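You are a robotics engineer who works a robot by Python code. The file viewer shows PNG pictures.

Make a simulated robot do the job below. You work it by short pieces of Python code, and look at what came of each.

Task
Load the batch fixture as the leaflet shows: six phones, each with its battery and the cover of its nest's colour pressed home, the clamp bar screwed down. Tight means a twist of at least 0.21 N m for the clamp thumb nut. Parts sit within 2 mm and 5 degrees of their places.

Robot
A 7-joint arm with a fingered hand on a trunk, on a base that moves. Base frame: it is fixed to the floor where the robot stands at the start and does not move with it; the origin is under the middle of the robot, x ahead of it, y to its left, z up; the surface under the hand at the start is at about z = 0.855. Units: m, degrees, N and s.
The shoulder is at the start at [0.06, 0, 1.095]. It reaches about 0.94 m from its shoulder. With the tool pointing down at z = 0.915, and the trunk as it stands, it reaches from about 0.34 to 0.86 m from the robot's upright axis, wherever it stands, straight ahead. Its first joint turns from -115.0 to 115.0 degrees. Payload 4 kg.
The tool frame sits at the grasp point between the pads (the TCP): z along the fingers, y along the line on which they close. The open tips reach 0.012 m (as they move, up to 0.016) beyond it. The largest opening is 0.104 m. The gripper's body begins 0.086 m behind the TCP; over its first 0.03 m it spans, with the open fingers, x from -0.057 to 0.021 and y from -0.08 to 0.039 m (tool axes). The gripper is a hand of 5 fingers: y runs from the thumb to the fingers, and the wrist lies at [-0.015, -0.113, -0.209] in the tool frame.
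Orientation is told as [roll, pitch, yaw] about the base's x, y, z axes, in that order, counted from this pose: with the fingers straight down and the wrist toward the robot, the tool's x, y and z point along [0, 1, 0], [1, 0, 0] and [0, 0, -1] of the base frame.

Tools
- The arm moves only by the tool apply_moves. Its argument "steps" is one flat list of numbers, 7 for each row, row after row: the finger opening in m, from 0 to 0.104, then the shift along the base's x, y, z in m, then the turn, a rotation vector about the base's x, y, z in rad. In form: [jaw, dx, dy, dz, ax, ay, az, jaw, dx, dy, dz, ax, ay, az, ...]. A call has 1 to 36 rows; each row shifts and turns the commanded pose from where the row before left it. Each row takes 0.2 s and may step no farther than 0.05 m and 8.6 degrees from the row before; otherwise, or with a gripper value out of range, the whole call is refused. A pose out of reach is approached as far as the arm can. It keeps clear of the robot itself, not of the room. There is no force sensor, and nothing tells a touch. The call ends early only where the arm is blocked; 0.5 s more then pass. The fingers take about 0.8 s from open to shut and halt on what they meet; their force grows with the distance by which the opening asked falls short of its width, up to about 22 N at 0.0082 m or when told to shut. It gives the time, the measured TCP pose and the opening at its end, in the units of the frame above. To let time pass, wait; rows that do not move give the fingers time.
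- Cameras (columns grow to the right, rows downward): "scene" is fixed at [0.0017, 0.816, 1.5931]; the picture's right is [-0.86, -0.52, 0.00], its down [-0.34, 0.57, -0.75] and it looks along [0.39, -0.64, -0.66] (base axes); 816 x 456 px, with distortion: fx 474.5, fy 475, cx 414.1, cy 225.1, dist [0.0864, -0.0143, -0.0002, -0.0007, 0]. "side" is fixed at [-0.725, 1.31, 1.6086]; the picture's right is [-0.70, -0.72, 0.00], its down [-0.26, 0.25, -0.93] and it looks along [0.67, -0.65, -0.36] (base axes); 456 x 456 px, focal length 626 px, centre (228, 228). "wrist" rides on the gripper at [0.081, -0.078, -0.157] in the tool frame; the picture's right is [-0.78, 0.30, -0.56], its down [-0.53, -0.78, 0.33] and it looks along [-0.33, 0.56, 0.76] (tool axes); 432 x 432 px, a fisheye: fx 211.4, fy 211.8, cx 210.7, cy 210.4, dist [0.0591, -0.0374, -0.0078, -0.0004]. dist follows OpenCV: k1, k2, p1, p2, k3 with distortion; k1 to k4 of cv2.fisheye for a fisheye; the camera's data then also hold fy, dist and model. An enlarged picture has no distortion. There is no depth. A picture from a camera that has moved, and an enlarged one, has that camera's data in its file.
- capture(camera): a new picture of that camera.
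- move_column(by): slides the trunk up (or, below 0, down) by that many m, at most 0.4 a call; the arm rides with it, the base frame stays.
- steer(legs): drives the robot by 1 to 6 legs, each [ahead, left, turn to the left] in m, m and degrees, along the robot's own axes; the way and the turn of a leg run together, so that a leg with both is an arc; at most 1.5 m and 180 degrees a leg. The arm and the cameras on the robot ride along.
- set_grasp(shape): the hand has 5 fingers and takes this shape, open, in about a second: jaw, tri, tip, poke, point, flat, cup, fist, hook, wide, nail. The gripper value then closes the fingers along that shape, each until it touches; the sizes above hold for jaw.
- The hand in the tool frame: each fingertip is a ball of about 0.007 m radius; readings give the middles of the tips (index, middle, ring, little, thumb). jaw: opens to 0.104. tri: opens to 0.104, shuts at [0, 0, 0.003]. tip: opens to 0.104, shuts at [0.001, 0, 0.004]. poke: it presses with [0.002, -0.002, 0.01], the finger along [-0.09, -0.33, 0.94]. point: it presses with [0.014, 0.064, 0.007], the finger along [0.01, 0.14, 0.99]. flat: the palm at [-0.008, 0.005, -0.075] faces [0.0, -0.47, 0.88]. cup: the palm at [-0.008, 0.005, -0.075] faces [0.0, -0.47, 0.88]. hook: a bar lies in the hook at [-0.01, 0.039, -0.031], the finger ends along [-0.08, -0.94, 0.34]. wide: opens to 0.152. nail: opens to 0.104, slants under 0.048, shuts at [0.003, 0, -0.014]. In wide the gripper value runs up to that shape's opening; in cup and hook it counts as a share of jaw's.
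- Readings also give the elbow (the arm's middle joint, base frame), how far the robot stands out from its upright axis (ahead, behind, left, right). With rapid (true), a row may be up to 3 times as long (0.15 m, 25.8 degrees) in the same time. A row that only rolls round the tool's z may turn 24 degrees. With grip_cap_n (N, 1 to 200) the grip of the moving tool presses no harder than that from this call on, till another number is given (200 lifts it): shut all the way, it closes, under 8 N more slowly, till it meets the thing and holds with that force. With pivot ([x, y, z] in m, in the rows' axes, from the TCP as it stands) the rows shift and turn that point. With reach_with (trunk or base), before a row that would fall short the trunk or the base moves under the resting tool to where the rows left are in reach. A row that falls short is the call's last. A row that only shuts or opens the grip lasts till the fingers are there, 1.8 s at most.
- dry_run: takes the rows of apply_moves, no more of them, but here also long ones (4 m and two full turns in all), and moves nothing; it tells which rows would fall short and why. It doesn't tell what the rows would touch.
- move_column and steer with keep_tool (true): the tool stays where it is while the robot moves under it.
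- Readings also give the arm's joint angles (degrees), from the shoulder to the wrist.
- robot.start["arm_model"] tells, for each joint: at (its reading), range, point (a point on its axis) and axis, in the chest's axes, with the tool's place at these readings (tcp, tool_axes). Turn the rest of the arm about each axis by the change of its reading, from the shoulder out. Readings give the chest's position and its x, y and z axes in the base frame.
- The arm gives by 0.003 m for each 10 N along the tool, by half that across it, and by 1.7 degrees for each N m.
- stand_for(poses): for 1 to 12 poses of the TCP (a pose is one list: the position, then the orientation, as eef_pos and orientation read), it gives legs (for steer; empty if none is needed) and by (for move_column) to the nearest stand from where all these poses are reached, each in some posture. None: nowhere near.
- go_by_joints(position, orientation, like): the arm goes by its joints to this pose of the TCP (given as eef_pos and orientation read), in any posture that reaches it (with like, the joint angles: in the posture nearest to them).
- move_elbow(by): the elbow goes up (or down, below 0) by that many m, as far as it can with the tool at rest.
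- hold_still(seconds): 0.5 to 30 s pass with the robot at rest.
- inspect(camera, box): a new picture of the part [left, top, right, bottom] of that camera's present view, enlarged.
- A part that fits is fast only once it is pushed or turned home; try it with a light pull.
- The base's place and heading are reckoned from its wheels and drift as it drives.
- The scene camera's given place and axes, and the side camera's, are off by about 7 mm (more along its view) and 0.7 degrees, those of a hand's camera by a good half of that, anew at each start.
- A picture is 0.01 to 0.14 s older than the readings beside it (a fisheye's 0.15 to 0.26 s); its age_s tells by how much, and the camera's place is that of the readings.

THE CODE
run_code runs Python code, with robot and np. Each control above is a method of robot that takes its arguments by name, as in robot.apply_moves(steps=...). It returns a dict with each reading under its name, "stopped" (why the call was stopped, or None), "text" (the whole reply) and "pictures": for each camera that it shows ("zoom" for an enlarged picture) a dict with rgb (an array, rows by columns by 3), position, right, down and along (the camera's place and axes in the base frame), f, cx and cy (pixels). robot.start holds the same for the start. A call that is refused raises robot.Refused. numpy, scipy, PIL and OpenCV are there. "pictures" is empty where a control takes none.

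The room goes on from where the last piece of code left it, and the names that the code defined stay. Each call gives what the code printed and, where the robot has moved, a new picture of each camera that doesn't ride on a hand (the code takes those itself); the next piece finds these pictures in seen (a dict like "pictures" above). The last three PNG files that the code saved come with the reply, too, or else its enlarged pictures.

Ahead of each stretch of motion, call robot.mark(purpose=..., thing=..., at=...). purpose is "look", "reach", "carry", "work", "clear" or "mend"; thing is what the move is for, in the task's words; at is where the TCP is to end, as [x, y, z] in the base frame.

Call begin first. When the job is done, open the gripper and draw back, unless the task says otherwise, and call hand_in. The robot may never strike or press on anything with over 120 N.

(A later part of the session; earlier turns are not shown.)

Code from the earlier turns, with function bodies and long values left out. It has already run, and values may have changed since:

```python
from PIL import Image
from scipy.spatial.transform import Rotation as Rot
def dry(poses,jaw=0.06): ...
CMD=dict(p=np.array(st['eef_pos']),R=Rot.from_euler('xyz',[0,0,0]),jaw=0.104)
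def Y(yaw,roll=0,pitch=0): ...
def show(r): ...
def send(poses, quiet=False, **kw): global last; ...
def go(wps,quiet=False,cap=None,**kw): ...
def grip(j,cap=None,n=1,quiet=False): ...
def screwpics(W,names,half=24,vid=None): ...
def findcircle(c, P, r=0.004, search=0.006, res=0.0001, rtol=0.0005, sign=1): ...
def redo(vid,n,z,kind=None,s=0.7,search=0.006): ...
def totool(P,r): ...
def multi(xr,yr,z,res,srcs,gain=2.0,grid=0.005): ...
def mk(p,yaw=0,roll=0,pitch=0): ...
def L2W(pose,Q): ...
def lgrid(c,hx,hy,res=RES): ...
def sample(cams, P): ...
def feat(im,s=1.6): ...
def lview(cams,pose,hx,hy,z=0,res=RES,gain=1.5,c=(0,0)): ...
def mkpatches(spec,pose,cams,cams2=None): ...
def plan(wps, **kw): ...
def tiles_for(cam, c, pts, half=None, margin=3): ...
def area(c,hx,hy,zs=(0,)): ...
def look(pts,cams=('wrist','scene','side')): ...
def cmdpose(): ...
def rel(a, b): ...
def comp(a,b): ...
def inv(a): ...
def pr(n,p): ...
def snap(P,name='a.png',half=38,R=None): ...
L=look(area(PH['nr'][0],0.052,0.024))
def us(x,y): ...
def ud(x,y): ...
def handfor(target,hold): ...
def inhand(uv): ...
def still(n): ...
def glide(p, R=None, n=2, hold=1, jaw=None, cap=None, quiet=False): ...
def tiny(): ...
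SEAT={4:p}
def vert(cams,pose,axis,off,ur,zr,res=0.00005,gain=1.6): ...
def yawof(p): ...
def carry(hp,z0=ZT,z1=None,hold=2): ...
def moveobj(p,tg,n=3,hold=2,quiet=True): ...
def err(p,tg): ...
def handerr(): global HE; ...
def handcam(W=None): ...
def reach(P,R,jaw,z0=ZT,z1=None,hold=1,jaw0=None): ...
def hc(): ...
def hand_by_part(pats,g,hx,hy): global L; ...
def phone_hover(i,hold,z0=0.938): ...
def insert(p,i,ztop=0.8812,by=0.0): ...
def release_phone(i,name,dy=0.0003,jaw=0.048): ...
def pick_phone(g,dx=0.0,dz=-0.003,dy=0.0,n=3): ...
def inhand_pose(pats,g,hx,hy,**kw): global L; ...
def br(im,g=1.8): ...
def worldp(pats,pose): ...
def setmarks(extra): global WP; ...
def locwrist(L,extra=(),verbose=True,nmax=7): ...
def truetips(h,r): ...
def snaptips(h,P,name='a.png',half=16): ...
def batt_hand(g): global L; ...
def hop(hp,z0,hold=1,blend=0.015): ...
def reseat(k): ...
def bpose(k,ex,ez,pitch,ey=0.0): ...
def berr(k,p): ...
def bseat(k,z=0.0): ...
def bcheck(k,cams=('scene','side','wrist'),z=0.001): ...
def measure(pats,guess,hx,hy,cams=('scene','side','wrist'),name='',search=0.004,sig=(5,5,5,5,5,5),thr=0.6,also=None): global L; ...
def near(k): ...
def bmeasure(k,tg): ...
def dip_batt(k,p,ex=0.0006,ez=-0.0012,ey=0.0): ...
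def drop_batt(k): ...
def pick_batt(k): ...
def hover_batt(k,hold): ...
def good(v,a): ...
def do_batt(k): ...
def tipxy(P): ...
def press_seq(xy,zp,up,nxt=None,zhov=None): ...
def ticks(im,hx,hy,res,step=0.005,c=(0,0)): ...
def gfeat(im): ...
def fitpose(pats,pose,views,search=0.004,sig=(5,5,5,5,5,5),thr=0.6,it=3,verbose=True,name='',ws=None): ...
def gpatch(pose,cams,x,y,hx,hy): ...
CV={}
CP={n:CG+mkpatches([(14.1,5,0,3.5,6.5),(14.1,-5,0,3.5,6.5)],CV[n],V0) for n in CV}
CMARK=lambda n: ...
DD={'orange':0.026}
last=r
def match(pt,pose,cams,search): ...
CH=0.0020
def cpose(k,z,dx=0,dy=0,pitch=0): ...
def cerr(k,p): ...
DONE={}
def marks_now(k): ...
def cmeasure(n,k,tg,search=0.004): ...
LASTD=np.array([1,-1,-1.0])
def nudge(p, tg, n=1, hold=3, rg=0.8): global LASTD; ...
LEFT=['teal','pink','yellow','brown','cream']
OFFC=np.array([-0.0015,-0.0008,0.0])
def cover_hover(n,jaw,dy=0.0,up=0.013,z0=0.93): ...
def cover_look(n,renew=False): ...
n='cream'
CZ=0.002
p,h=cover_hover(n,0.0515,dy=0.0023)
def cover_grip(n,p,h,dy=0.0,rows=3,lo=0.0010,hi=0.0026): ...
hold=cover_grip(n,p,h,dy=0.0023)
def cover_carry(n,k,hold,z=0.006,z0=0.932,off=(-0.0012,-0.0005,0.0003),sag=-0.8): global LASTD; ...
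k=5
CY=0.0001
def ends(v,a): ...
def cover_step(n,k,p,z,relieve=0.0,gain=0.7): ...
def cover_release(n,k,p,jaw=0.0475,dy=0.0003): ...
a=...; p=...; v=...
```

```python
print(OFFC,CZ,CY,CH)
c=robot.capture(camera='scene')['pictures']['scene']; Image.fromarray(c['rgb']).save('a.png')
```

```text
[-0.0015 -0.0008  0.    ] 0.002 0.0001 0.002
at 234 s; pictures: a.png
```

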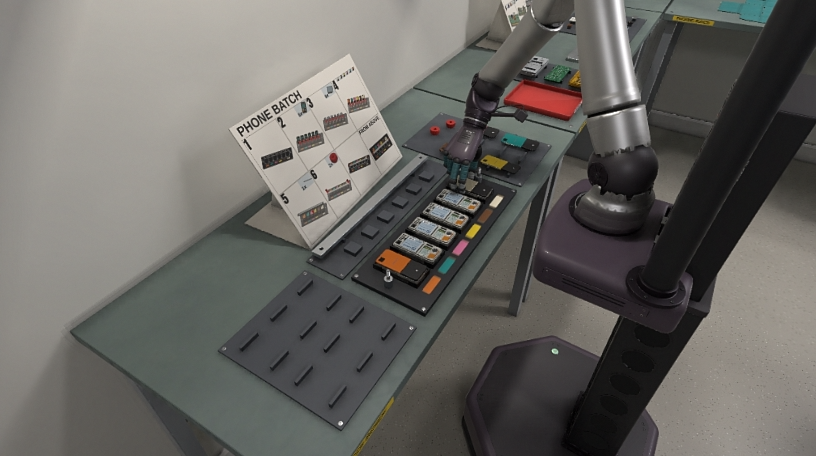

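```python
n='brown';k=4
p,h=cover_hover(n,0.052)
snaptips(h,p[0],'a.png',22)
```

```text
wrist cam off [-0.19 -0.42 -0.08] [ 0.14 -0.04  0.03] marks 14 med/max 0.7 3.2
 all [ 489.83 -211.86  870.37] [ 0.1  -0.13  0.4 ] n [7, 4, 5] res med/max 0.8 2.4
   hand-cmd [-2.03 -0.24 -0.72] [ 0.33 -0.3   0.2 ]
rel [ -0.79  -0.49 -14.56] [ -0.23   0.24 -89.94]
at 236 s; pictures: scene, side, a.png
```

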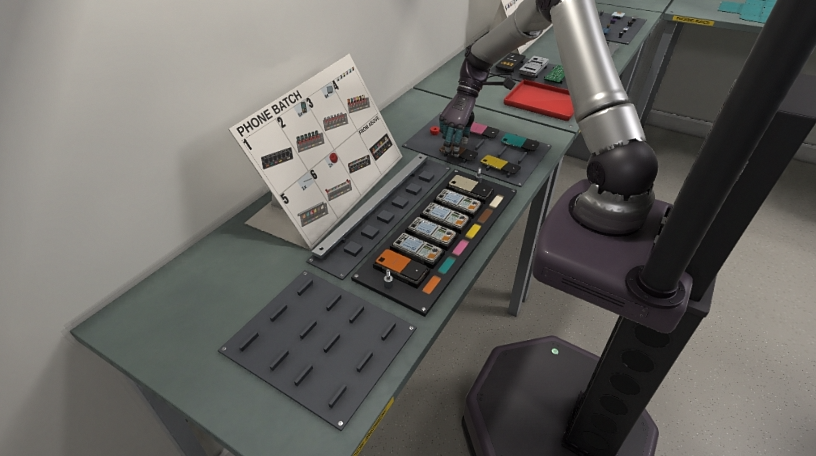

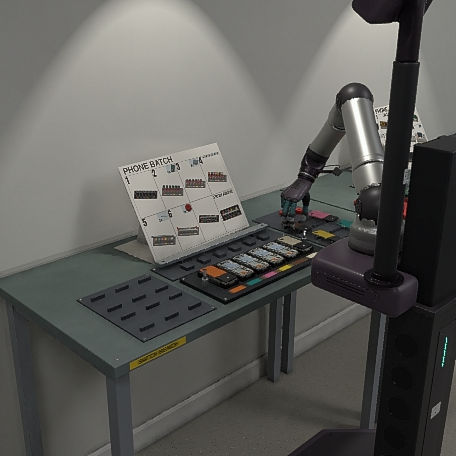

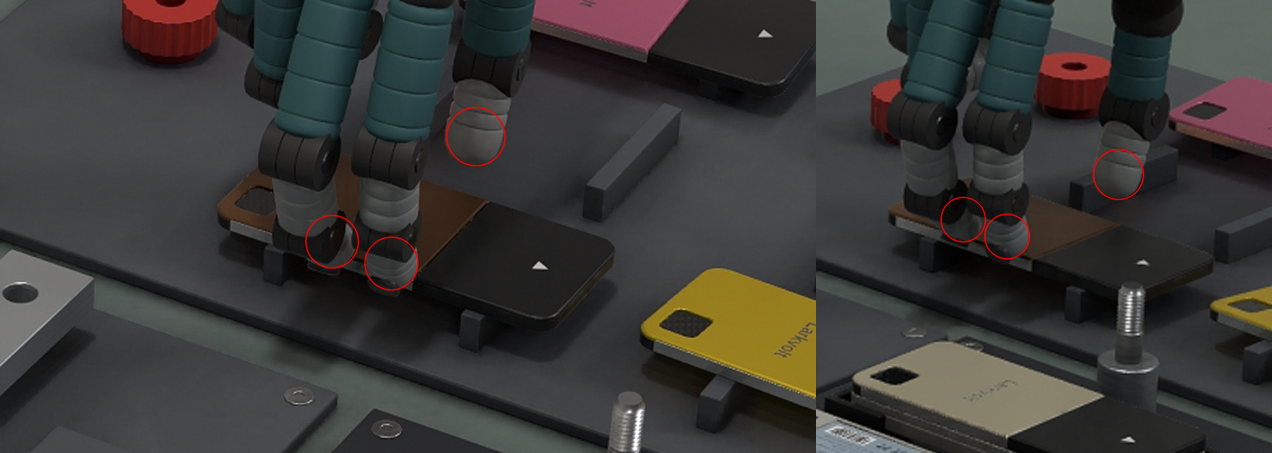

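```python
hold=cover_grip(n,p,h)
snap(CV[n][0],'a.png',22)
```

```text
wrist cam off [-0.04 -1.52  0.47] [ 0.17 -0.02  0.07] marks 15 med/max 1.0 3.3
 all [ 489.81 -211.91  870.25] [ 0.1  -0.02  0.43] n [7, 5, 5] res med/max 0.4 1.1
   hand-cmd [-0.31 -1.46 -1.88] [ 0.37 -0.35  0.17]
rel [ 0.96  1.56 -0.96] [ -0.27   0.4  -89.89]
  wrist cam off [ 0.27 -1.3  -0.56] [0.06 0.01 0.  ] marks 15 med/max 0.8 2.7
 all [ 489.87 -211.87  870.27] [ 0.1  -0.02  0.45] n [7, 5, 5] res med/max 0.9 1.7
   hand-cmd [-0.73 -1.03 -1.12] [ 0.32 -0.33  0.2 ]
rel [ 0.08  0.31 -2.42] [ -0.21   0.37 -89.89]
  wrist cam off [ 0.3  -1.23 -0.55] [0.07 0.02 0.01] marks 14 med/max 0.8 2.9
 all [ 490.16 -211.41  870.57] [ 0.25 -0.04  0.89] n [7, 5, 4] res med/max 0.8 3.9
   hand-cmd [-0.73 -1.03 -1.21] [ 0.33 -0.32  0.2 ]
true hold [ 0.54  0.03 -2.03] [-7.000e-02  3.500e-01 -8.945e+01]
at 240 s; pictures: scene, side, a.png
```

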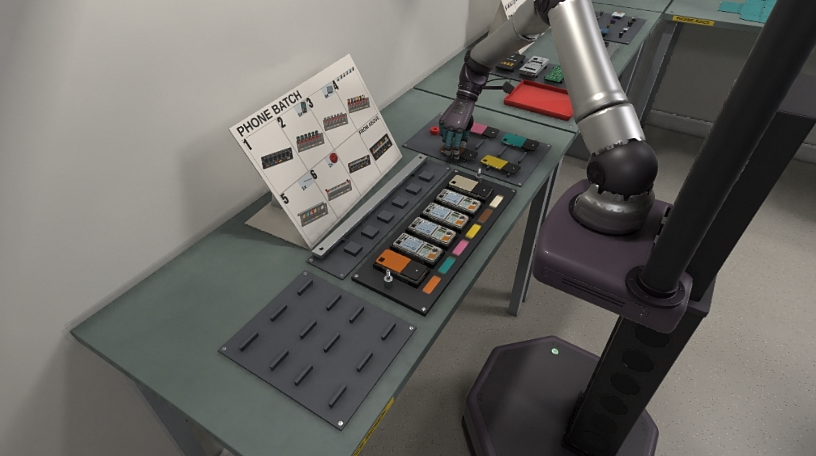

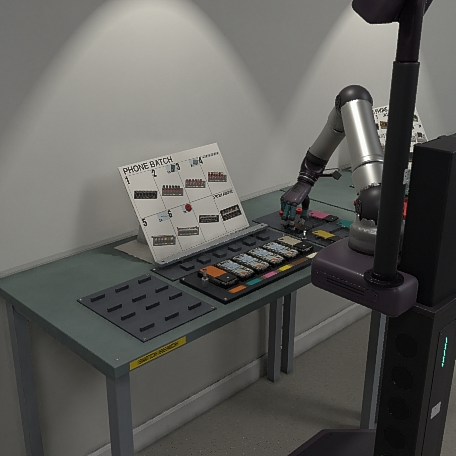

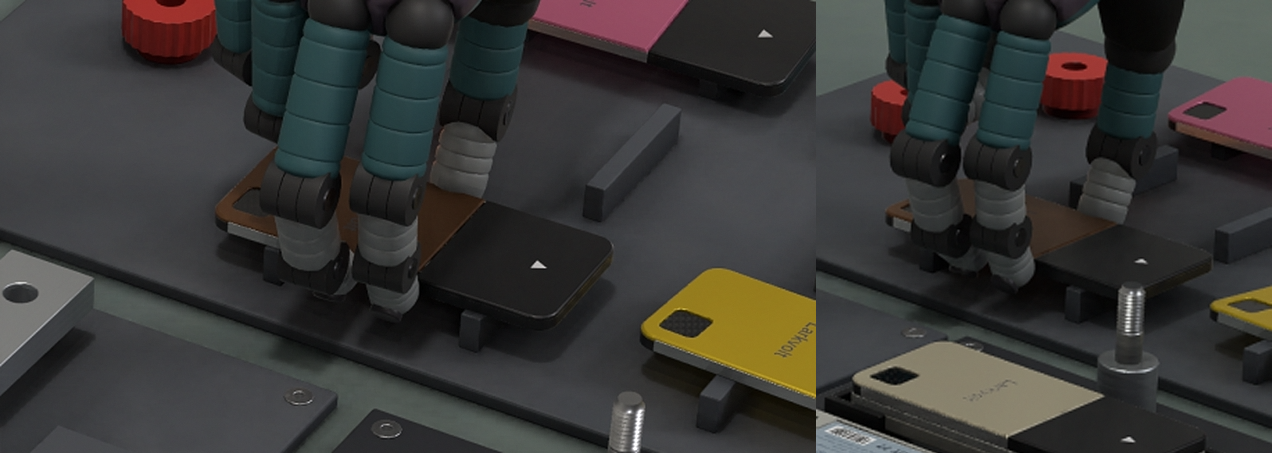

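```python
p,v,a=cover_carry(n,k,hold)
snap(p[0],'a.png',22)
```

```text
wrist cam off [ 0.2  -0.54 -0.36] [ 0.07 -0.02 -0.03] marks 29 med/max 0.8 2.5
 all [382.41  -8.92 889.36] [0.05 0.97 1.23] n [7, 4, 4] res med/max 0.4 0.9
   cover vs seat [-2.07 -0.9   7.  ] [0.04 1.02 1.23]
   hand-cmd [-3.03 -2.17  1.14] [ 0.17 -0.33  0.28]
true hold [ 0.77  0.27 -2.07] [ -0.17   1.4  -89.06]
at 243 s; pictures: scene, side, a.png
```

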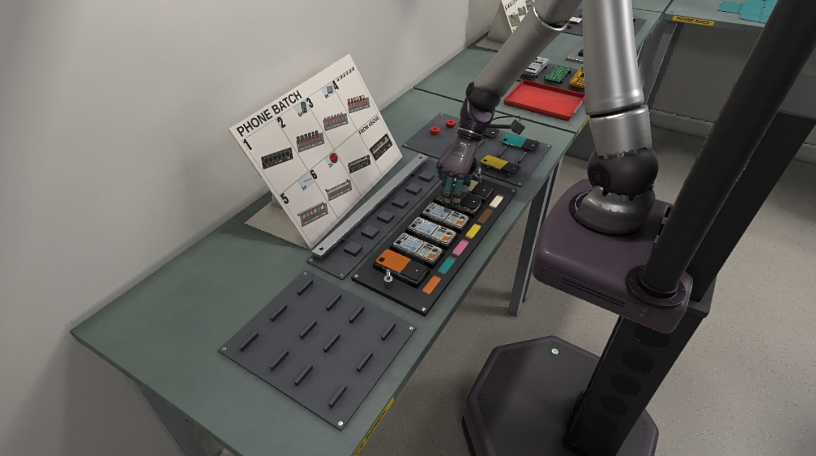

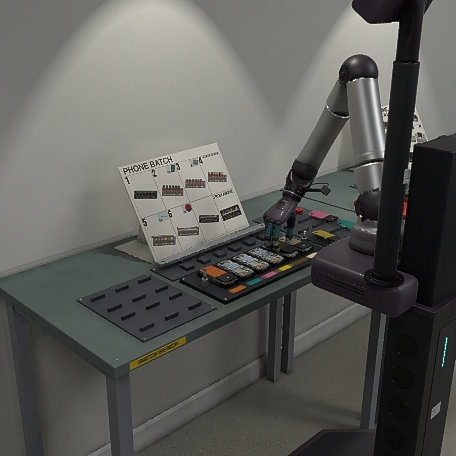

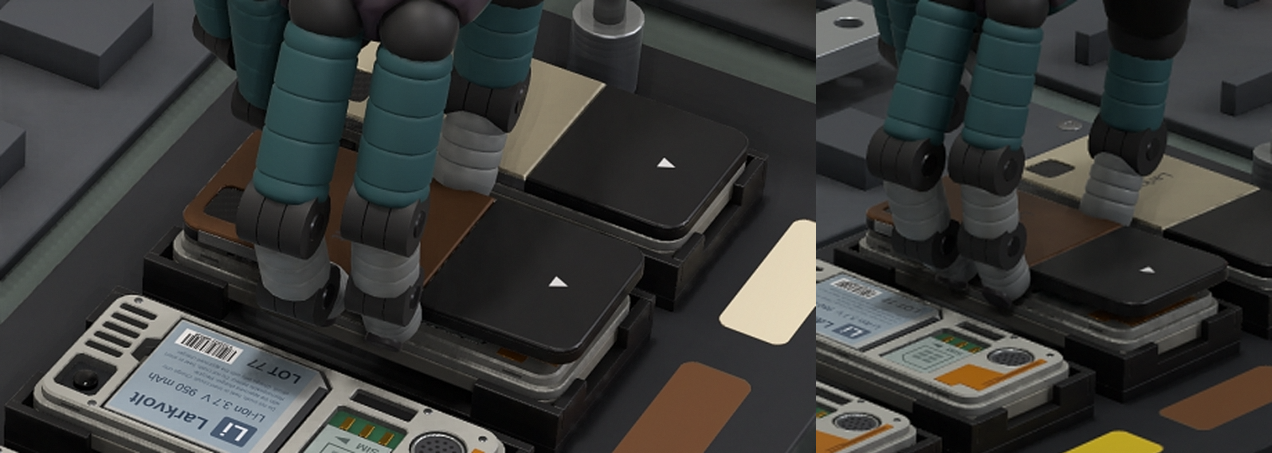

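```python
p,v,a=cover_step(n,k,p,0.004)
tiny()
```

```text
cover vs seat [-2.07 -0.9   7.  ] [0.04 1.02 1.23]
   step [1.45 0.58 0.05] -3.0 [-0.02 -0.79 -0.86]
  wrist cam off [-0.57 -0.09  0.82] [-0.   -0.01 -0.01] marks 28 med/max 0.7 2.2
 all [384.56  -7.39 884.94] [ 0.34  1.01 -1.05] n [7, 4, 5] res med/max 0.5 1.3
   cover vs seat [0.09 0.63 2.58] [ 0.32  1.06 -1.06]
   hand-cmd [-2.18 -1.12 -0.39] [ 0.22 -0.48  0.15]
   ends z [3.56 1.71] y [ 1.53 -0.27]
at 245 s; pictures: scene, side, t.png
```

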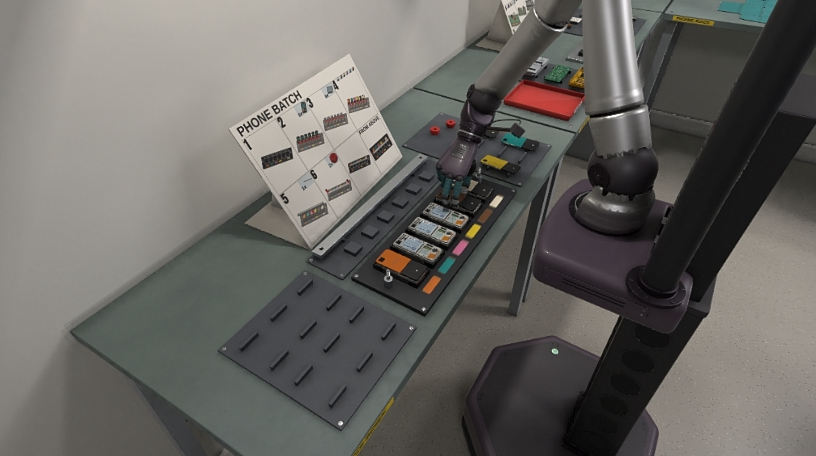

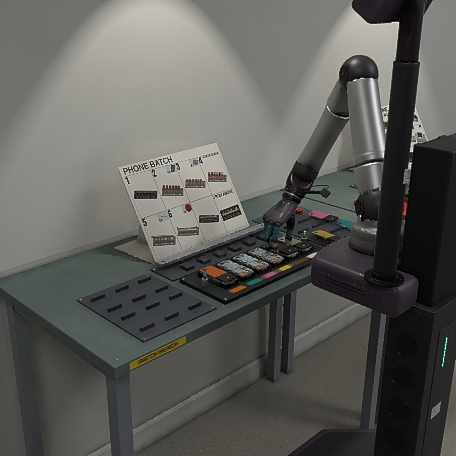

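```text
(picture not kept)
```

```python
snap(p[0],'a.png',20)
Image.fromarray(lview(L['wloc'],cpose(k,0.0),0.06,0.04,res=0.00015)).save('b.png')
print(last['fingertips'],last['gripper_width'])
```

```text
[[0.0081, 0.0266, 0.0039], [-0.0092, 0.0274, 0.0044], [-0.0255, -0.005, -0.0663], [-0.037, -0.0061, -0.0696], [0.0012, -0.0274, 0.003]] 0.0398
at 245 s; pictures: a.png, b.png
```

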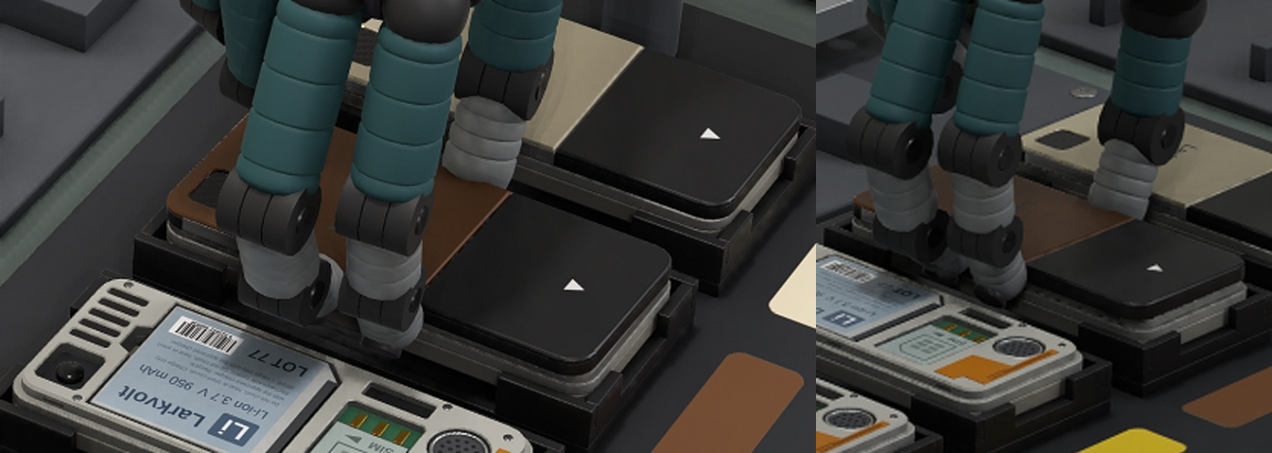

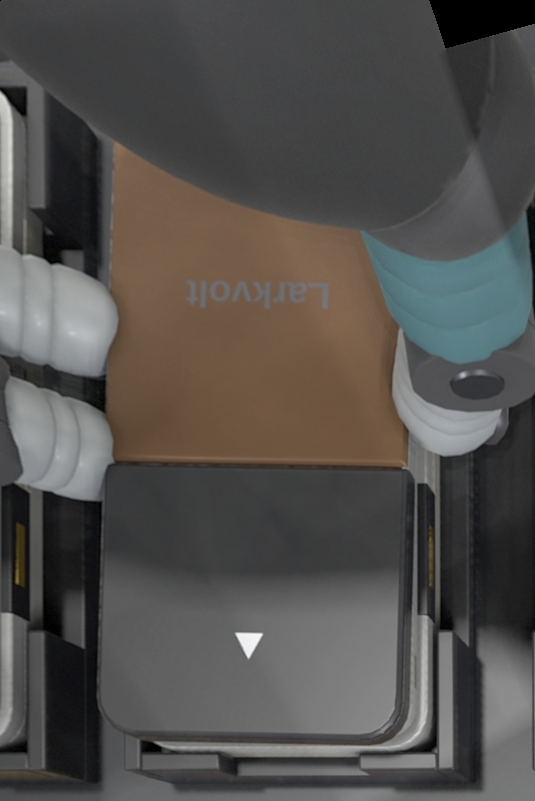

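```python
p,v,a=cover_step(n,k,p,0.0012)
tiny()
```

```text
cover vs seat [0.09 0.63 2.58] [ 0.32  1.06 -1.06]
   step [-0.1  -0.4   0.04] -1.38 [-0.19 -0.82  0.74]
  wrist cam off [-1.06 -0.93 -0.22] [-0.03 -0.25 -0.02] marks 31 med/max 0.8 2.1
 all [385.36  -7.34 884.33] [-0.78  0.75 -0.24] n [7, 4, 5] res med/max 0.6 1.2
   cover vs seat [0.89 0.68 1.97] [-0.79  0.81 -0.24]
   hand-cmd [-1.56 -0.55  0.  ] [ 0.23 -0.43 -0.11]
   ends z [2.83 1.42] y [0.89 0.47]
at 246 s; pictures: scene, side, t.png
```

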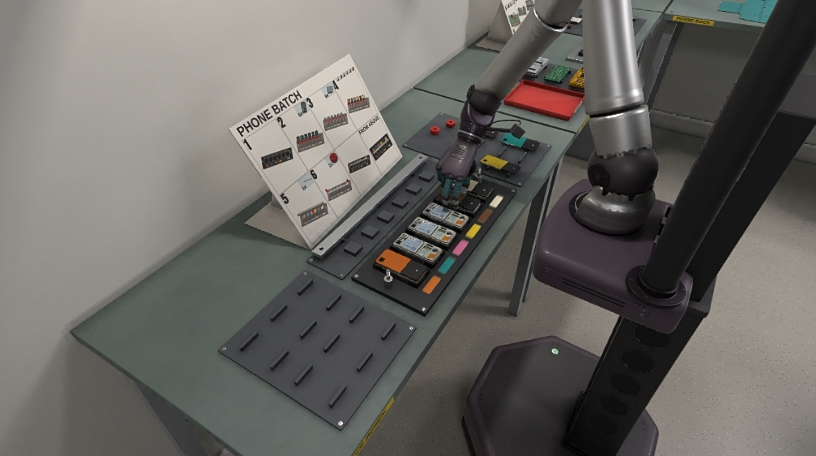

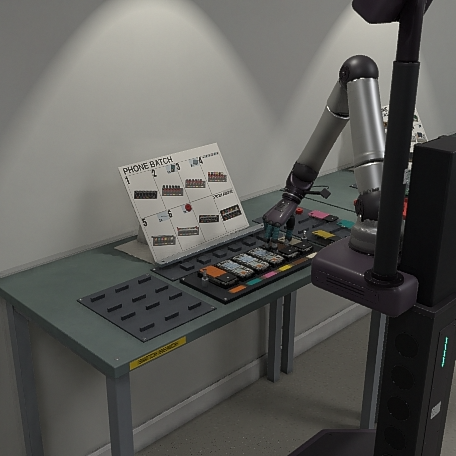

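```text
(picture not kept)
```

```python
p,v,a=cover_step(n,k,p,0.0010,relieve=0.0004,gain=0.8)
tiny()
```

```text
cover vs seat [0.89 0.68 1.97] [-0.79  0.81 -0.24]
   step [-0.73 -0.55  0.02] -0.97 [ 0.48 -0.66  0.17]
  wrist cam off [-1.57 -1.72  0.41] [ 0.07 -0.34 -0.04] marks 31 med/max 0.9 2.4
 all [385.45  -8.11 883.7 ] [ 0.18 -1.56  0.94] n [7, 5, 5] res med/max 0.6 12.3
   cover vs seat [ 0.97 -0.09  1.34] [ 0.16 -1.51  0.93]
   hand-cmd [-1.26 -0.95  0.44] [ 0.26 -0.61  0.19]
   ends z [0.06 2.68] y [-0.88  0.7 ]
at 248 s; pictures: scene, side, t.png
```

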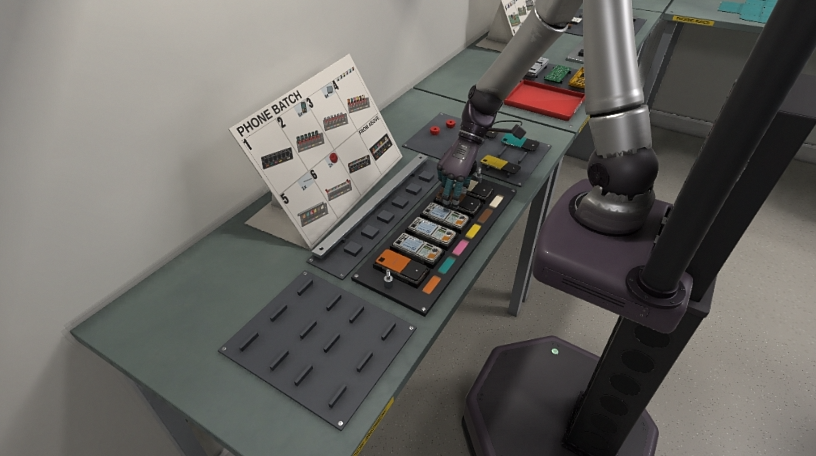

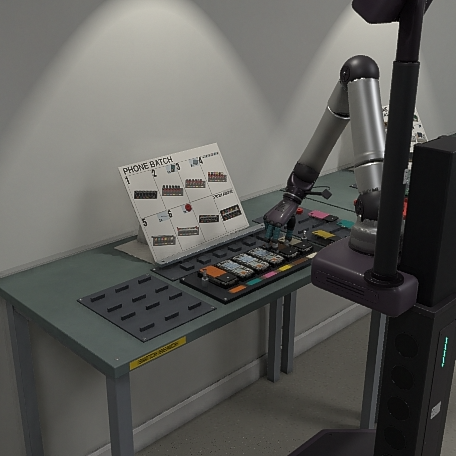

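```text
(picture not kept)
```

```python
p,v,a=cover_step(n,k,p,0.0010,relieve=0.0003,gain=0.9)
tiny()
```

```text
cover vs seat [ 0.97 -0.09  1.34] [ 0.16 -1.51  0.93]
   step [-0.85  0.07 -0.01] -0.34 [-0.1   0.72 -0.65]
  wrist cam off [-0.5  -2.52  0.68] [ 0.05 -0.21  0.01] marks 30 med/max 0.7 1.9
 all [384.59  -7.54 883.71] [ 0.01 -1.65  0.15] n [7, 4, 5] res med/max 0.5 1.9
   cover vs seat [0.11 0.48 1.35] [-0.01 -1.6   0.14]
   hand-cmd [-1.19 -0.33  0.67] [ 0.05 -0.62  0.25]
   ends z [-0.03  2.74] y [0.36 0.6 ]
at 249 s; pictures: scene, side, t.png
```

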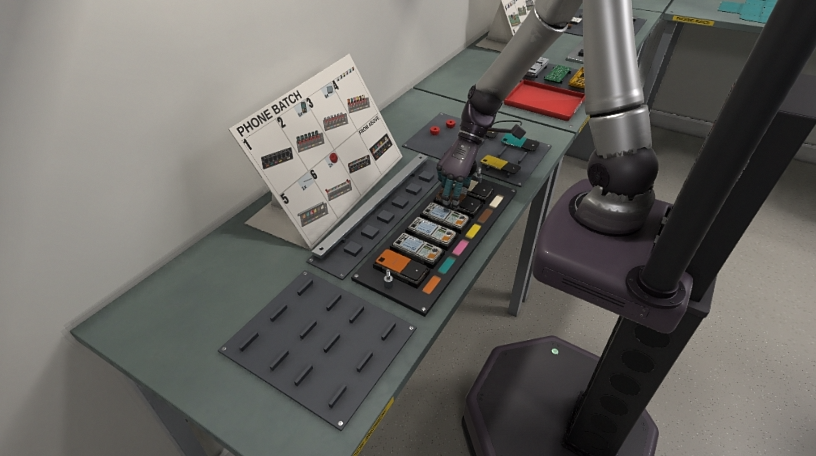

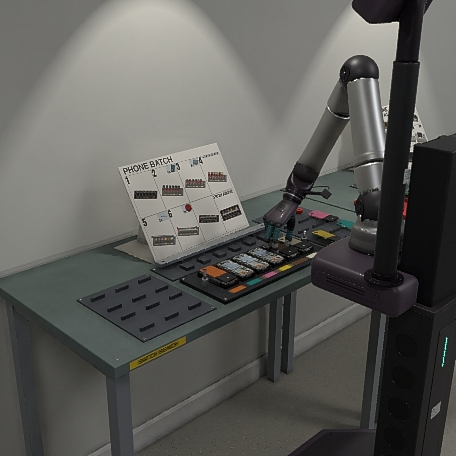

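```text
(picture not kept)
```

```python
p,v,a=cover_step(n,k,p,0.0005,gain=0.9)
tiny()
```

```text
cover vs seat [0.11 0.48 1.35] [-0.01 -1.6   0.14]
   step [-0.09 -0.43 -0.01] -0.85 [ 0.    0.78 -0.1 ]
  wrist cam off [-0.69 -1.82 -0.15] [ 0.1  -0.22 -0.05] marks 31 med/max 0.7 2.1
 all [383.88  -7.82 882.45] [ 0.31 -0.22  0.12] n [7, 4, 5] res med/max 0.6 1.7
   cover vs seat [-0.6   0.21  0.09] [ 0.29 -0.17  0.12]
   hand-cmd [-1.8  -0.36 -0.  ] [ 0.23 -0.71  0.32]
   ends z [-0.    0.29] y [0.11 0.3 ]
at 251 s; pictures: scene, side, t.png
```

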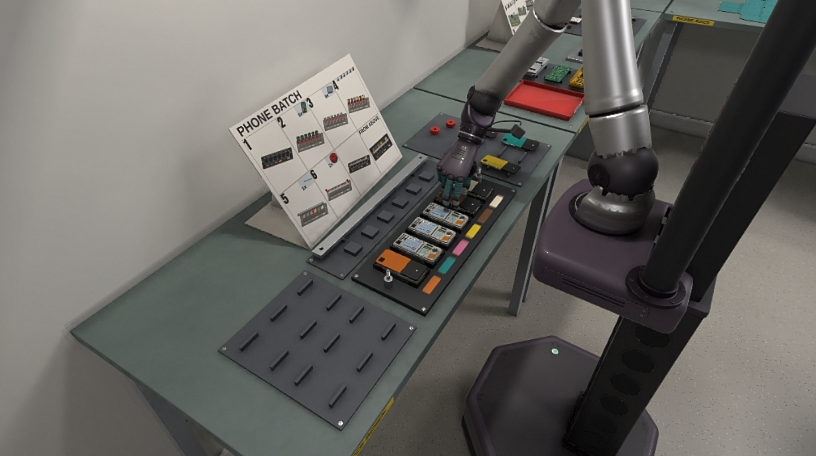

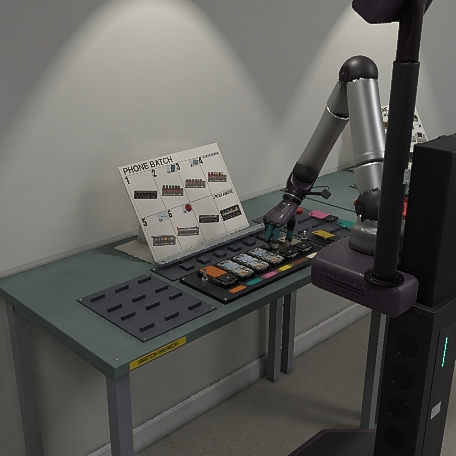

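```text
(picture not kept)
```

```python
p,v,a=cover_release(n,k,p,jaw=0.047,dy=0.0004)
zz,yy=ends(v,a); print(zz,yy)
if zz.max()<1.0:
    n='yellow';k=3
    p,h=cover_hover(n,0.052)
    snaptips(h,p[0],'a.png',22)
```

```text
wrist cam off [-0.68 -1.8  -0.11] [ 0.1  -0.2  -0.05] marks 31 med/max 0.7 2.0
 all [383.91  -7.46 882.44] [ 0.42 -0.14  0.15] n [7, 4, 5] res med/max 0.6 1.4
   cover vs seat [-0.57  0.56  0.08] [ 0.41 -0.08  0.14]
   hand-cmd [-2.13 -0.38 -0.71] [ 0.21 -0.69  0.32]
[0.08165436 0.22899673] [0.44389351 0.68213109]
  wrist cam off [-1.28 -1.47  0.27] [ 0.04 -0.01 -0.02] marks 5 med/max 0.4 1.0
 all [ 365.81 -218.71  868.48] [ 4.55  0.14 -2.81] n [7, 6, 5] res med/max 0.8 5.2
   hand-cmd [-1.1  -0.52  0.28] [-0.06 -0.25  0.17]
rel [ -1.55   3.29 -15.11] [ 2.000e-02  3.800e-01 -9.015e+01]
at 255 s; pictures: scene, side, a.png
```

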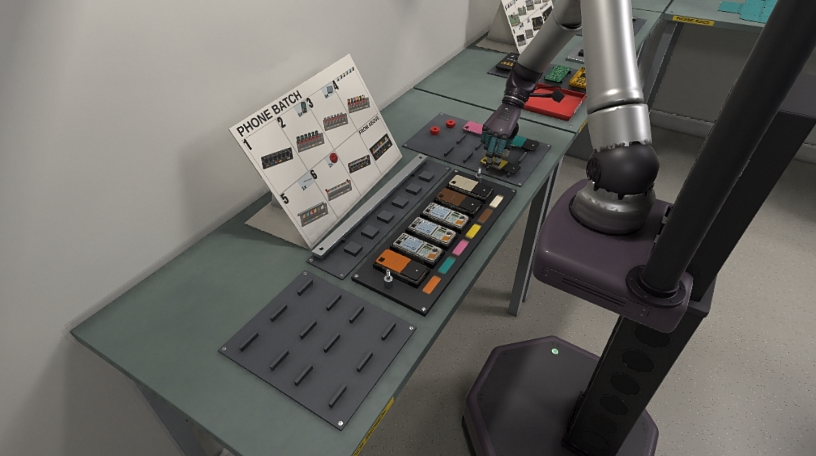

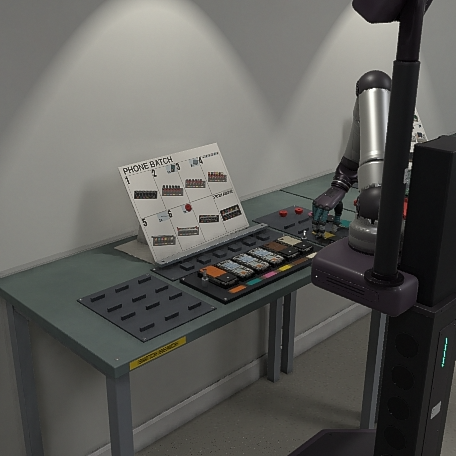

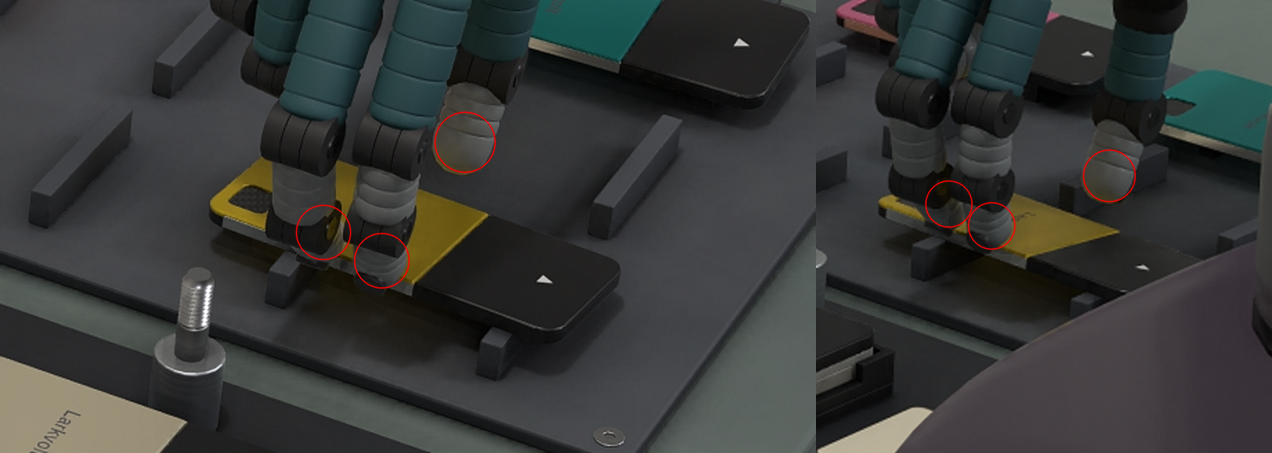

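```python
hold=cover_grip(n,p,h,hi=0.0028)
snap(CV[n][0],'a.png',22)
```

```text
wrist cam off [-0.09 -1.   -0.1 ] [-0.01 -0.1  -0.  ] marks 6 med/max 0.4 0.9
 all [ 365.49 -218.54  868.62] [ 4.63  0.26 -2.83] n [7, 6, 5] res med/max 0.6 3.6
   hand-cmd [-2.12 -0.45 -0.67] [-0.   -0.32  0.17]
rel [ 0.07  2.38 -0.89] [ 4.000e-02  5.700e-01 -9.018e+01]
  wrist cam off [-0.04 -1.07 -0.04] [-0.04 -0.07  0.01] marks 6 med/max 0.4 0.6
 all [ 365.54 -218.59  868.51] [ 4.65  0.28 -2.82] n [7, 6, 5] res med/max 0.6 3.3
   hand-cmd [-1.99 -0.21 -1.03] [-0.01 -0.28  0.16]
rel [-0.24  2.77 -1.38] [ 7.000e-02  5.400e-01 -9.016e+01]
  wrist cam off [-0.05 -1.06  0.01] [-0.03 -0.08  0.01] marks 6 med/max 0.4 0.6
 all [ 365.68 -217.98  868.77] [ 4.45 -0.1  -2.78] n [7, 6, 5] res med/max 0.6 2.7
   hand-cmd [-2.   -0.28 -1.08] [-0.   -0.28  0.17]
true hold [ 0.46  2.65 -1.12] [ -0.14   0.18 -90.09]
at 259 s; pictures: scene, side, a.png
```

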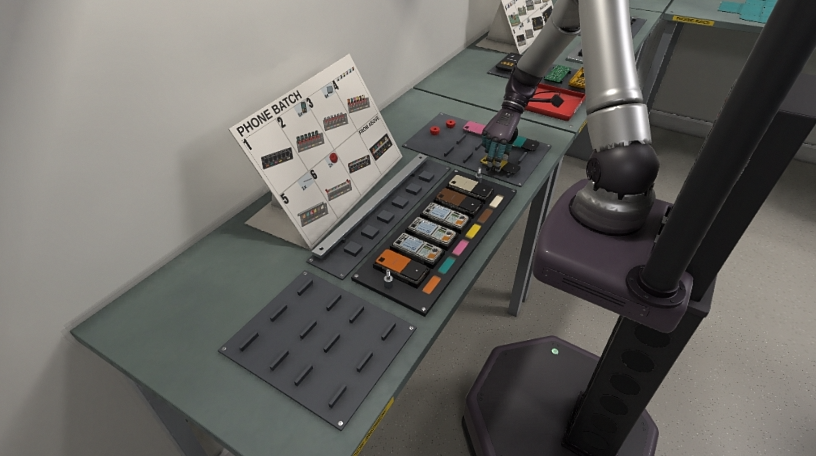

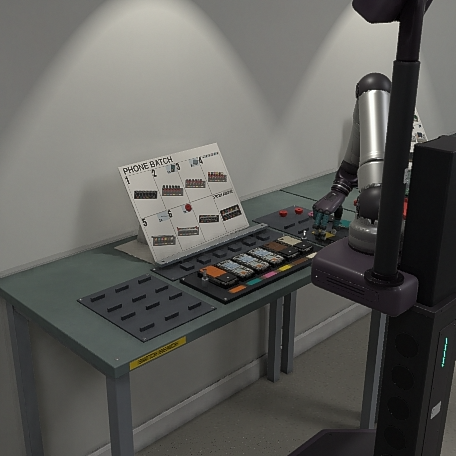

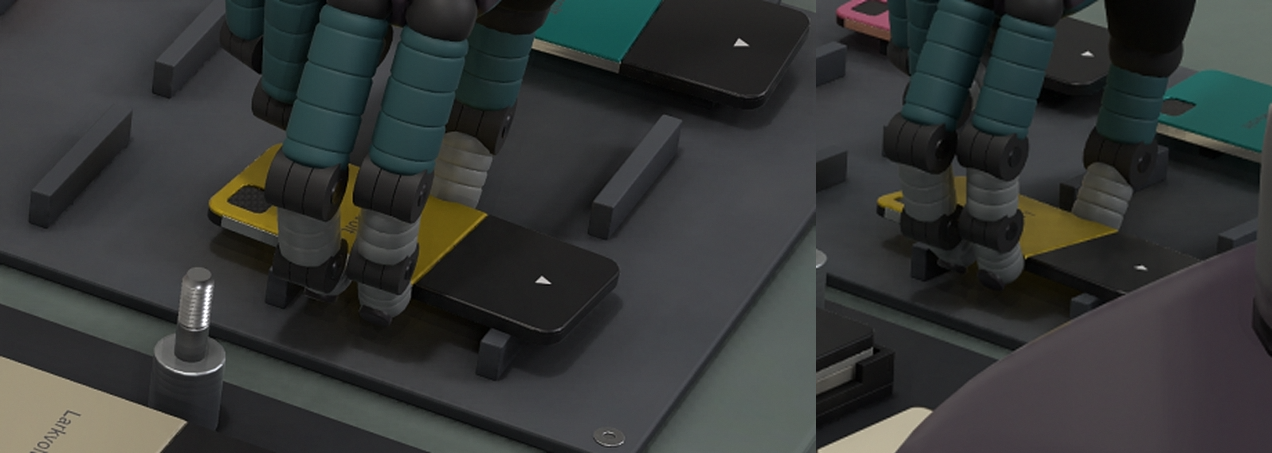

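```python
p,v,a=cover_carry(n,k,hold,z=0.0055,sag=0.6,off=(-0.0015,-0.001,0.0003))
snap(p[0],'a.png',22)
```

```text
wrist cam off [-0.09 -0.83 -0.03] [-0.   -0.22 -0.  ] marks 24 med/max 0.6499999999999999 2.1
 all [384.25  56.45 887.91] [ 0.18 -0.54 -0.26] n [7, 5, 5] res med/max 0.2 0.6
   cover vs seat [-0.58  0.32  5.48] [ 0.16 -0.51 -0.25]
   hand-cmd [-2.4  -1.03  0.46] [ 0.2  -0.15 -0.07]
true hold [ 0.35  2.34 -1.51] [ -0.14   0.92 -90.17]
at 263 s; pictures: scene, side, a.png
```

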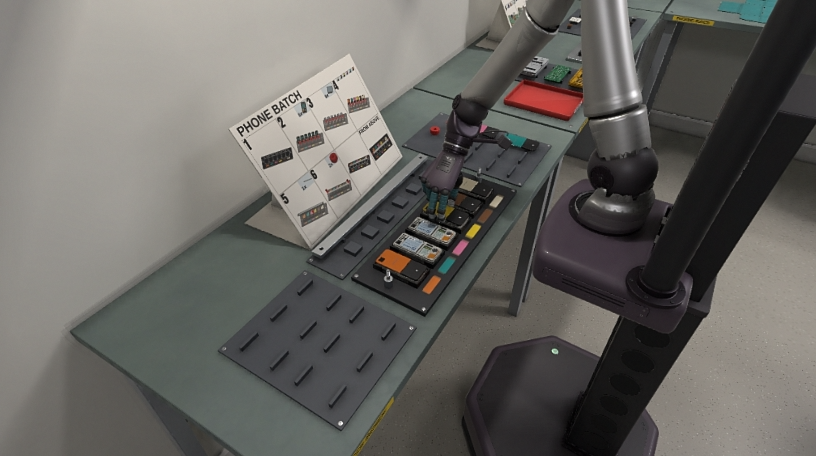

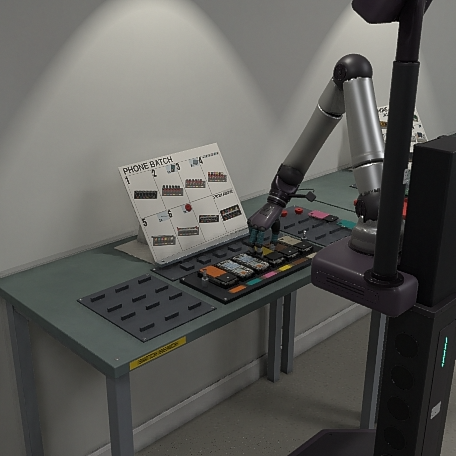

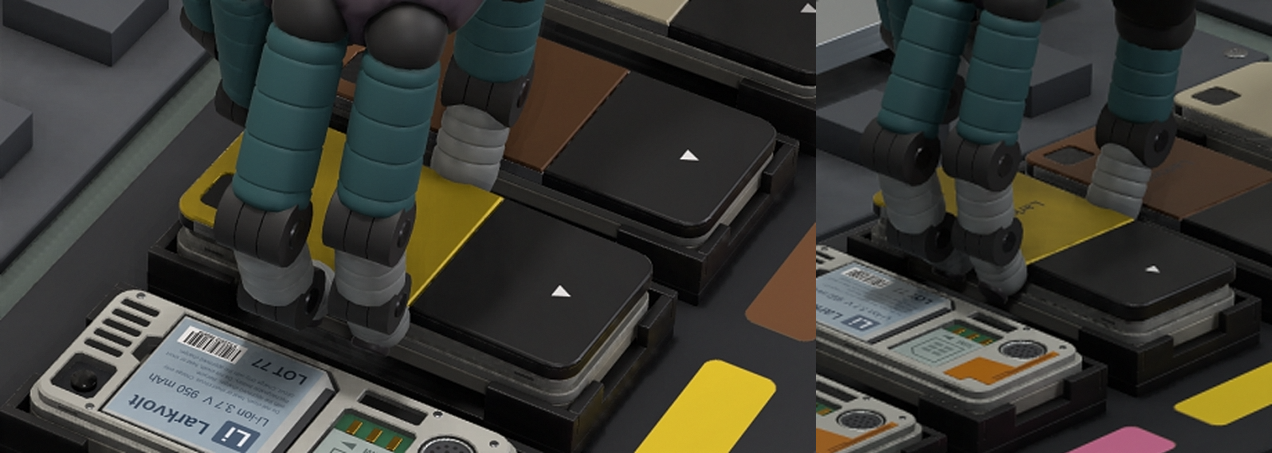

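```python
p,v,a=cover_step(n,k,p,0.0012,gain=0.6)
tiny()
```

```text
cover vs seat [-0.58  0.32  5.48] [ 0.16 -0.51 -0.25]
   step [ 0.35 -0.18 -0.01] -4.28 [-0.1   0.13  0.17]
  wrist cam off [-0.23 -0.89  0.11] [-0.01 -0.11  0.06] marks 26 med/max 0.5 2.4
 all [385.14  56.61 884.14] [-0.56 -0.49  0.68] n [7, 5, 5] res med/max 0.4 1.3
   cover vs seat [0.31 0.48 1.71] [-0.58 -0.46  0.69]
   hand-cmd [-2.07 -0.51  0.88] [-0.22 -0.47  0.21]
   ends z [1.42 2.22] y [-0.1   1.07]
at 265 s; pictures: scene, side, t.png
```

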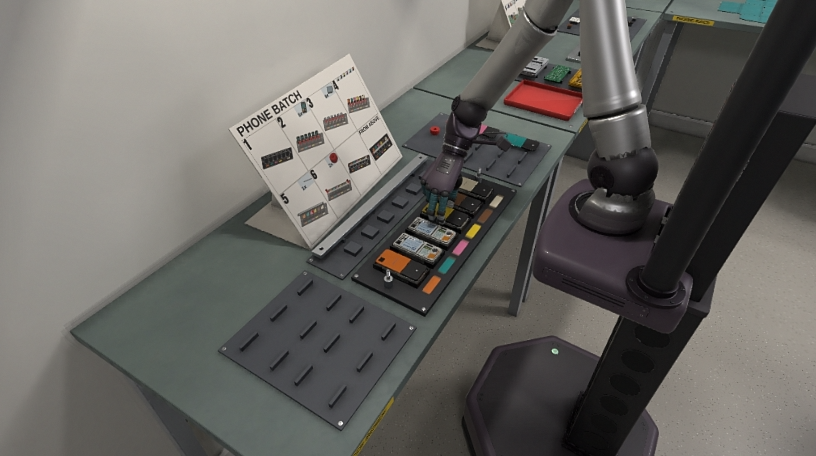

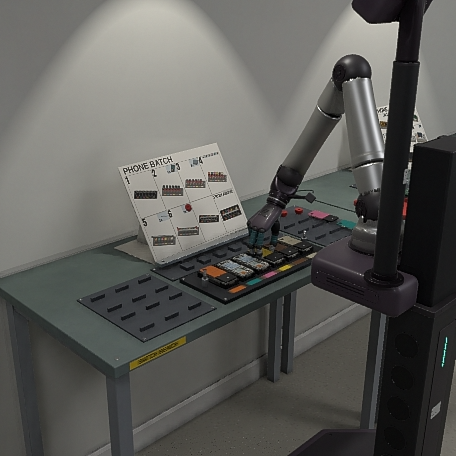

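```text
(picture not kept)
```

```python
p,v,a=cover_step(n,k,p,0.0004,gain=0.7)
tiny()
```

```text
cover vs seat [0.31 0.48 1.71] [-0.58 -0.46  0.69]
   step [-0.21 -0.38 -0.01] -1.31 [ 0.35  0.1  -0.48]
  wrist cam off [-1.11 -0.33  0.06] [ 0.07 -0.12  0.  ] marks 25 med/max 0.8 2.0
 all [384.87  56.42 882.24] [0.46 0.28 0.62] n [7, 5, 5] res med/max 0.5 1.6
   cover vs seat [ 0.04  0.29 -0.19] [0.44 0.3  0.64]
   hand-cmd [-2.35 -0.29  0.42] [ 0.08 -0.57  0.19]
   ends z [ 0.15 -0.37] y [-0.25  0.84]
at 266 s; pictures: scene, side, t.png
```

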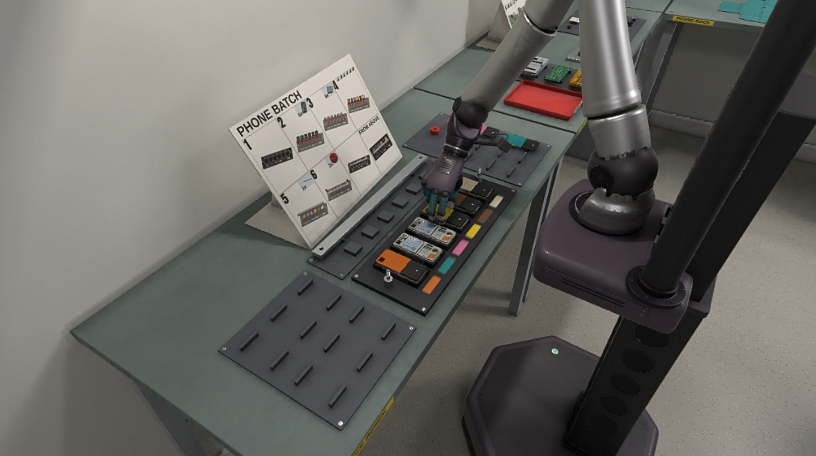

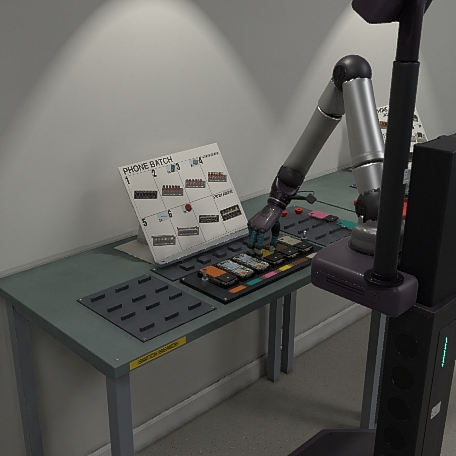

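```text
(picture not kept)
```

```python
p,v,a=cover_release(n,k,p,jaw=0.047,dy=0.0002)
zz,yy=ends(v,a); print(zz,yy)
if zz.max()<1.0:
    n='pink';k=2; DD['pink']=0.005; DD['teal']=0.005
    p,h=cover_hover(n,0.052)
    snaptips(h,p[0],'a.png',22)
```

```text
wrist cam off [-0.87 -0.86 -0.08] [ 0.16 -0.07  0.05] marks 25 med/max 1.2 2.7
 all [385.02  56.14 882.11] [0.37 0.22 0.42] n [7, 5, 5] res med/max 0.5 1.5
   cover vs seat [ 0.18  0.01 -0.32] [0.35 0.24 0.44]
   hand-cmd [-2.25 -0.91  0.15] [ 0.18 -0.54  0.22]
[-0.04191851 -0.46560258] [-0.35971299  0.38665138]
  wrist cam off [-0.84 -0.13 -1.11] [-0.01 -0.03  0.16] marks 2 med/max 0.6 0.6
 all [ 489.3 -355.   868.8] [-4.32  0.09  1.6 ] n [8, 6, 5] res med/max 1.4 4.5
   hand-cmd [-1.56  0.18 -1.25] [ 0.13 -0.57 -0.01]
rel [  0.33   5.66 -13.33] [ -0.29   0.73 -90.46]
at 272 s; pictures: scene, side, a.png
```

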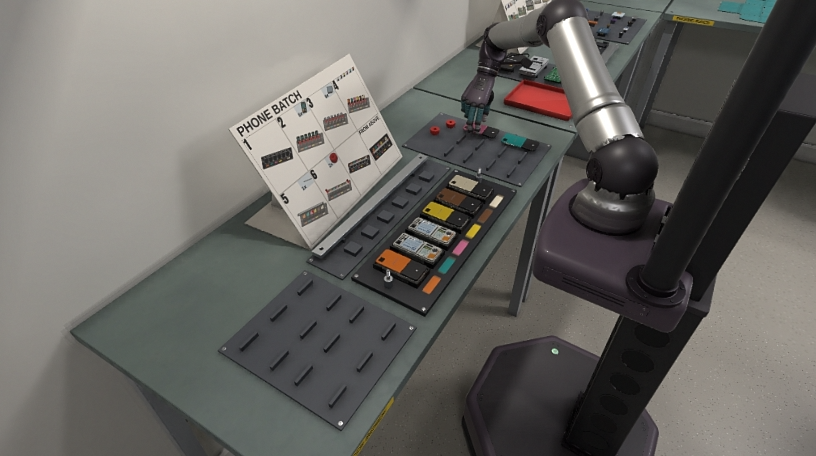

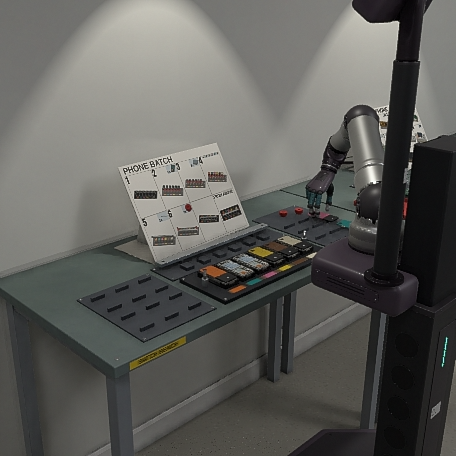

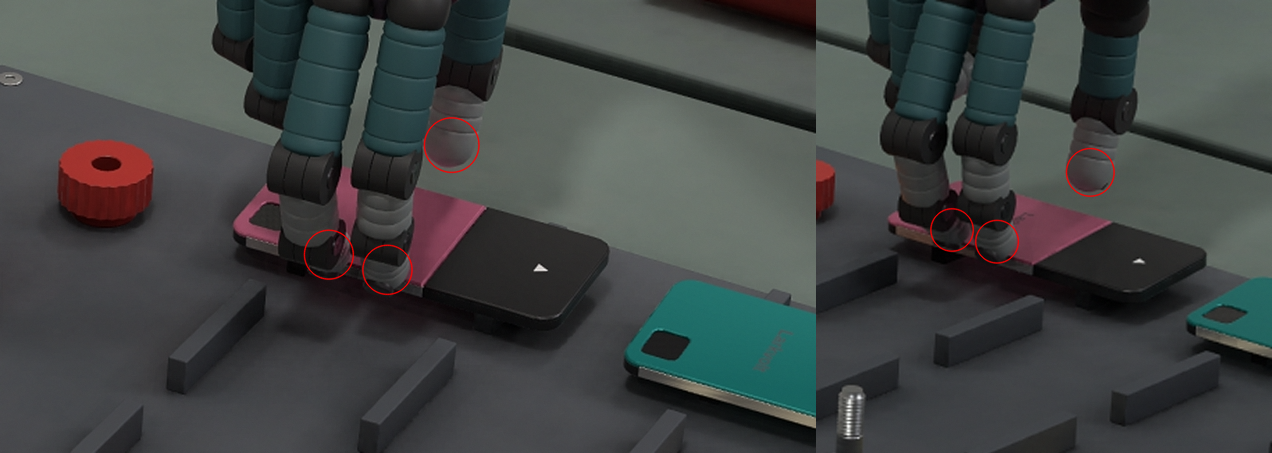

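```python
def cover_grip(n,p,h,dy=0.0,rows=3,lo=0.0008,hi=0.0028,zg=0.95):
    P=L2W(p,[DD[n],dy,CZ]); d=P-h[0]; d[:2]*=0.7; d[2]*=zg
    if abs(d[2])>0.003:
        glide(CMD['p']+d,n=rows,hold=3,quiet=True); p,h=cover_look(n)
    for it in range(3):
        q=rel(p,h)[0]
        if lo<q[2]<hi: break
        P=L2W(p,[DD[n],dy,CZ]); d=(P-h[0])*[0.5,0.5,0.7]; glide(CMD['p']+d,n=1,hold=3,quiet=True); p,h=cover_look(n)
    else: print('not settled'); return None
    grip(0.0,cap=9,quiet=True)
    p=measure(CP[n],p,0.052,0.024); h=handerr(); hold=rel(h,p); pr('true hold',hold); LEFT.remove(n)
    return hold
hold=cover_grip(n,p,h)
snap(CV[n][0],'a.png',22)
```

```text
wrist cam off [-0.61 -0.7  -0.24] [ 0.18 -0.13  0.03] marks 3 med/max 0.8 1.1
 all [ 489.5  -355.12  868.74] [-4.42  0.08  1.53] n [7, 5, 4] res med/max 0.4 3.4
   hand-cmd [-1.52  0.95  0.42] [ 0.25 -0.7  -0.12]
rel [-0.86  5.08 -4.3 ] [ -0.51   0.86 -90.42]
  wrist cam off [-1.43 -1.1   0.06] [ 0.16 -0.09  0.03] marks 3 med/max 0.8 0.9
 all [ 489.38 -355.08  868.8 ] [-4.58  0.05  1.5 ] n [7, 5, 5] res med/max 0.6 3.0
   hand-cmd [-1.62  0.22 -0.12] [ 0.29 -0.68 -0.09]
rel [ 0.27  5.04 -1.99] [ -0.71   0.82 -90.48]
  wrist cam off [-1.41 -1.08  0.05] [ 0.15 -0.09  0.03] marks 3 med/max 0.8 0.9
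 all [ 489.23 -355.16  869.28] [-5.14 -0.21  2.19] n [7, 6, 5] res med/max 0.8 3.0
   hand-cmd [-1.58  0.21 -0.03] [ 0.27 -0.69 -0.09]
true hold [ 0.19  5.23 -1.6 ] [ -1.25   0.52 -89.8 ]
at 276 s; pictures: scene, side, a.png
```

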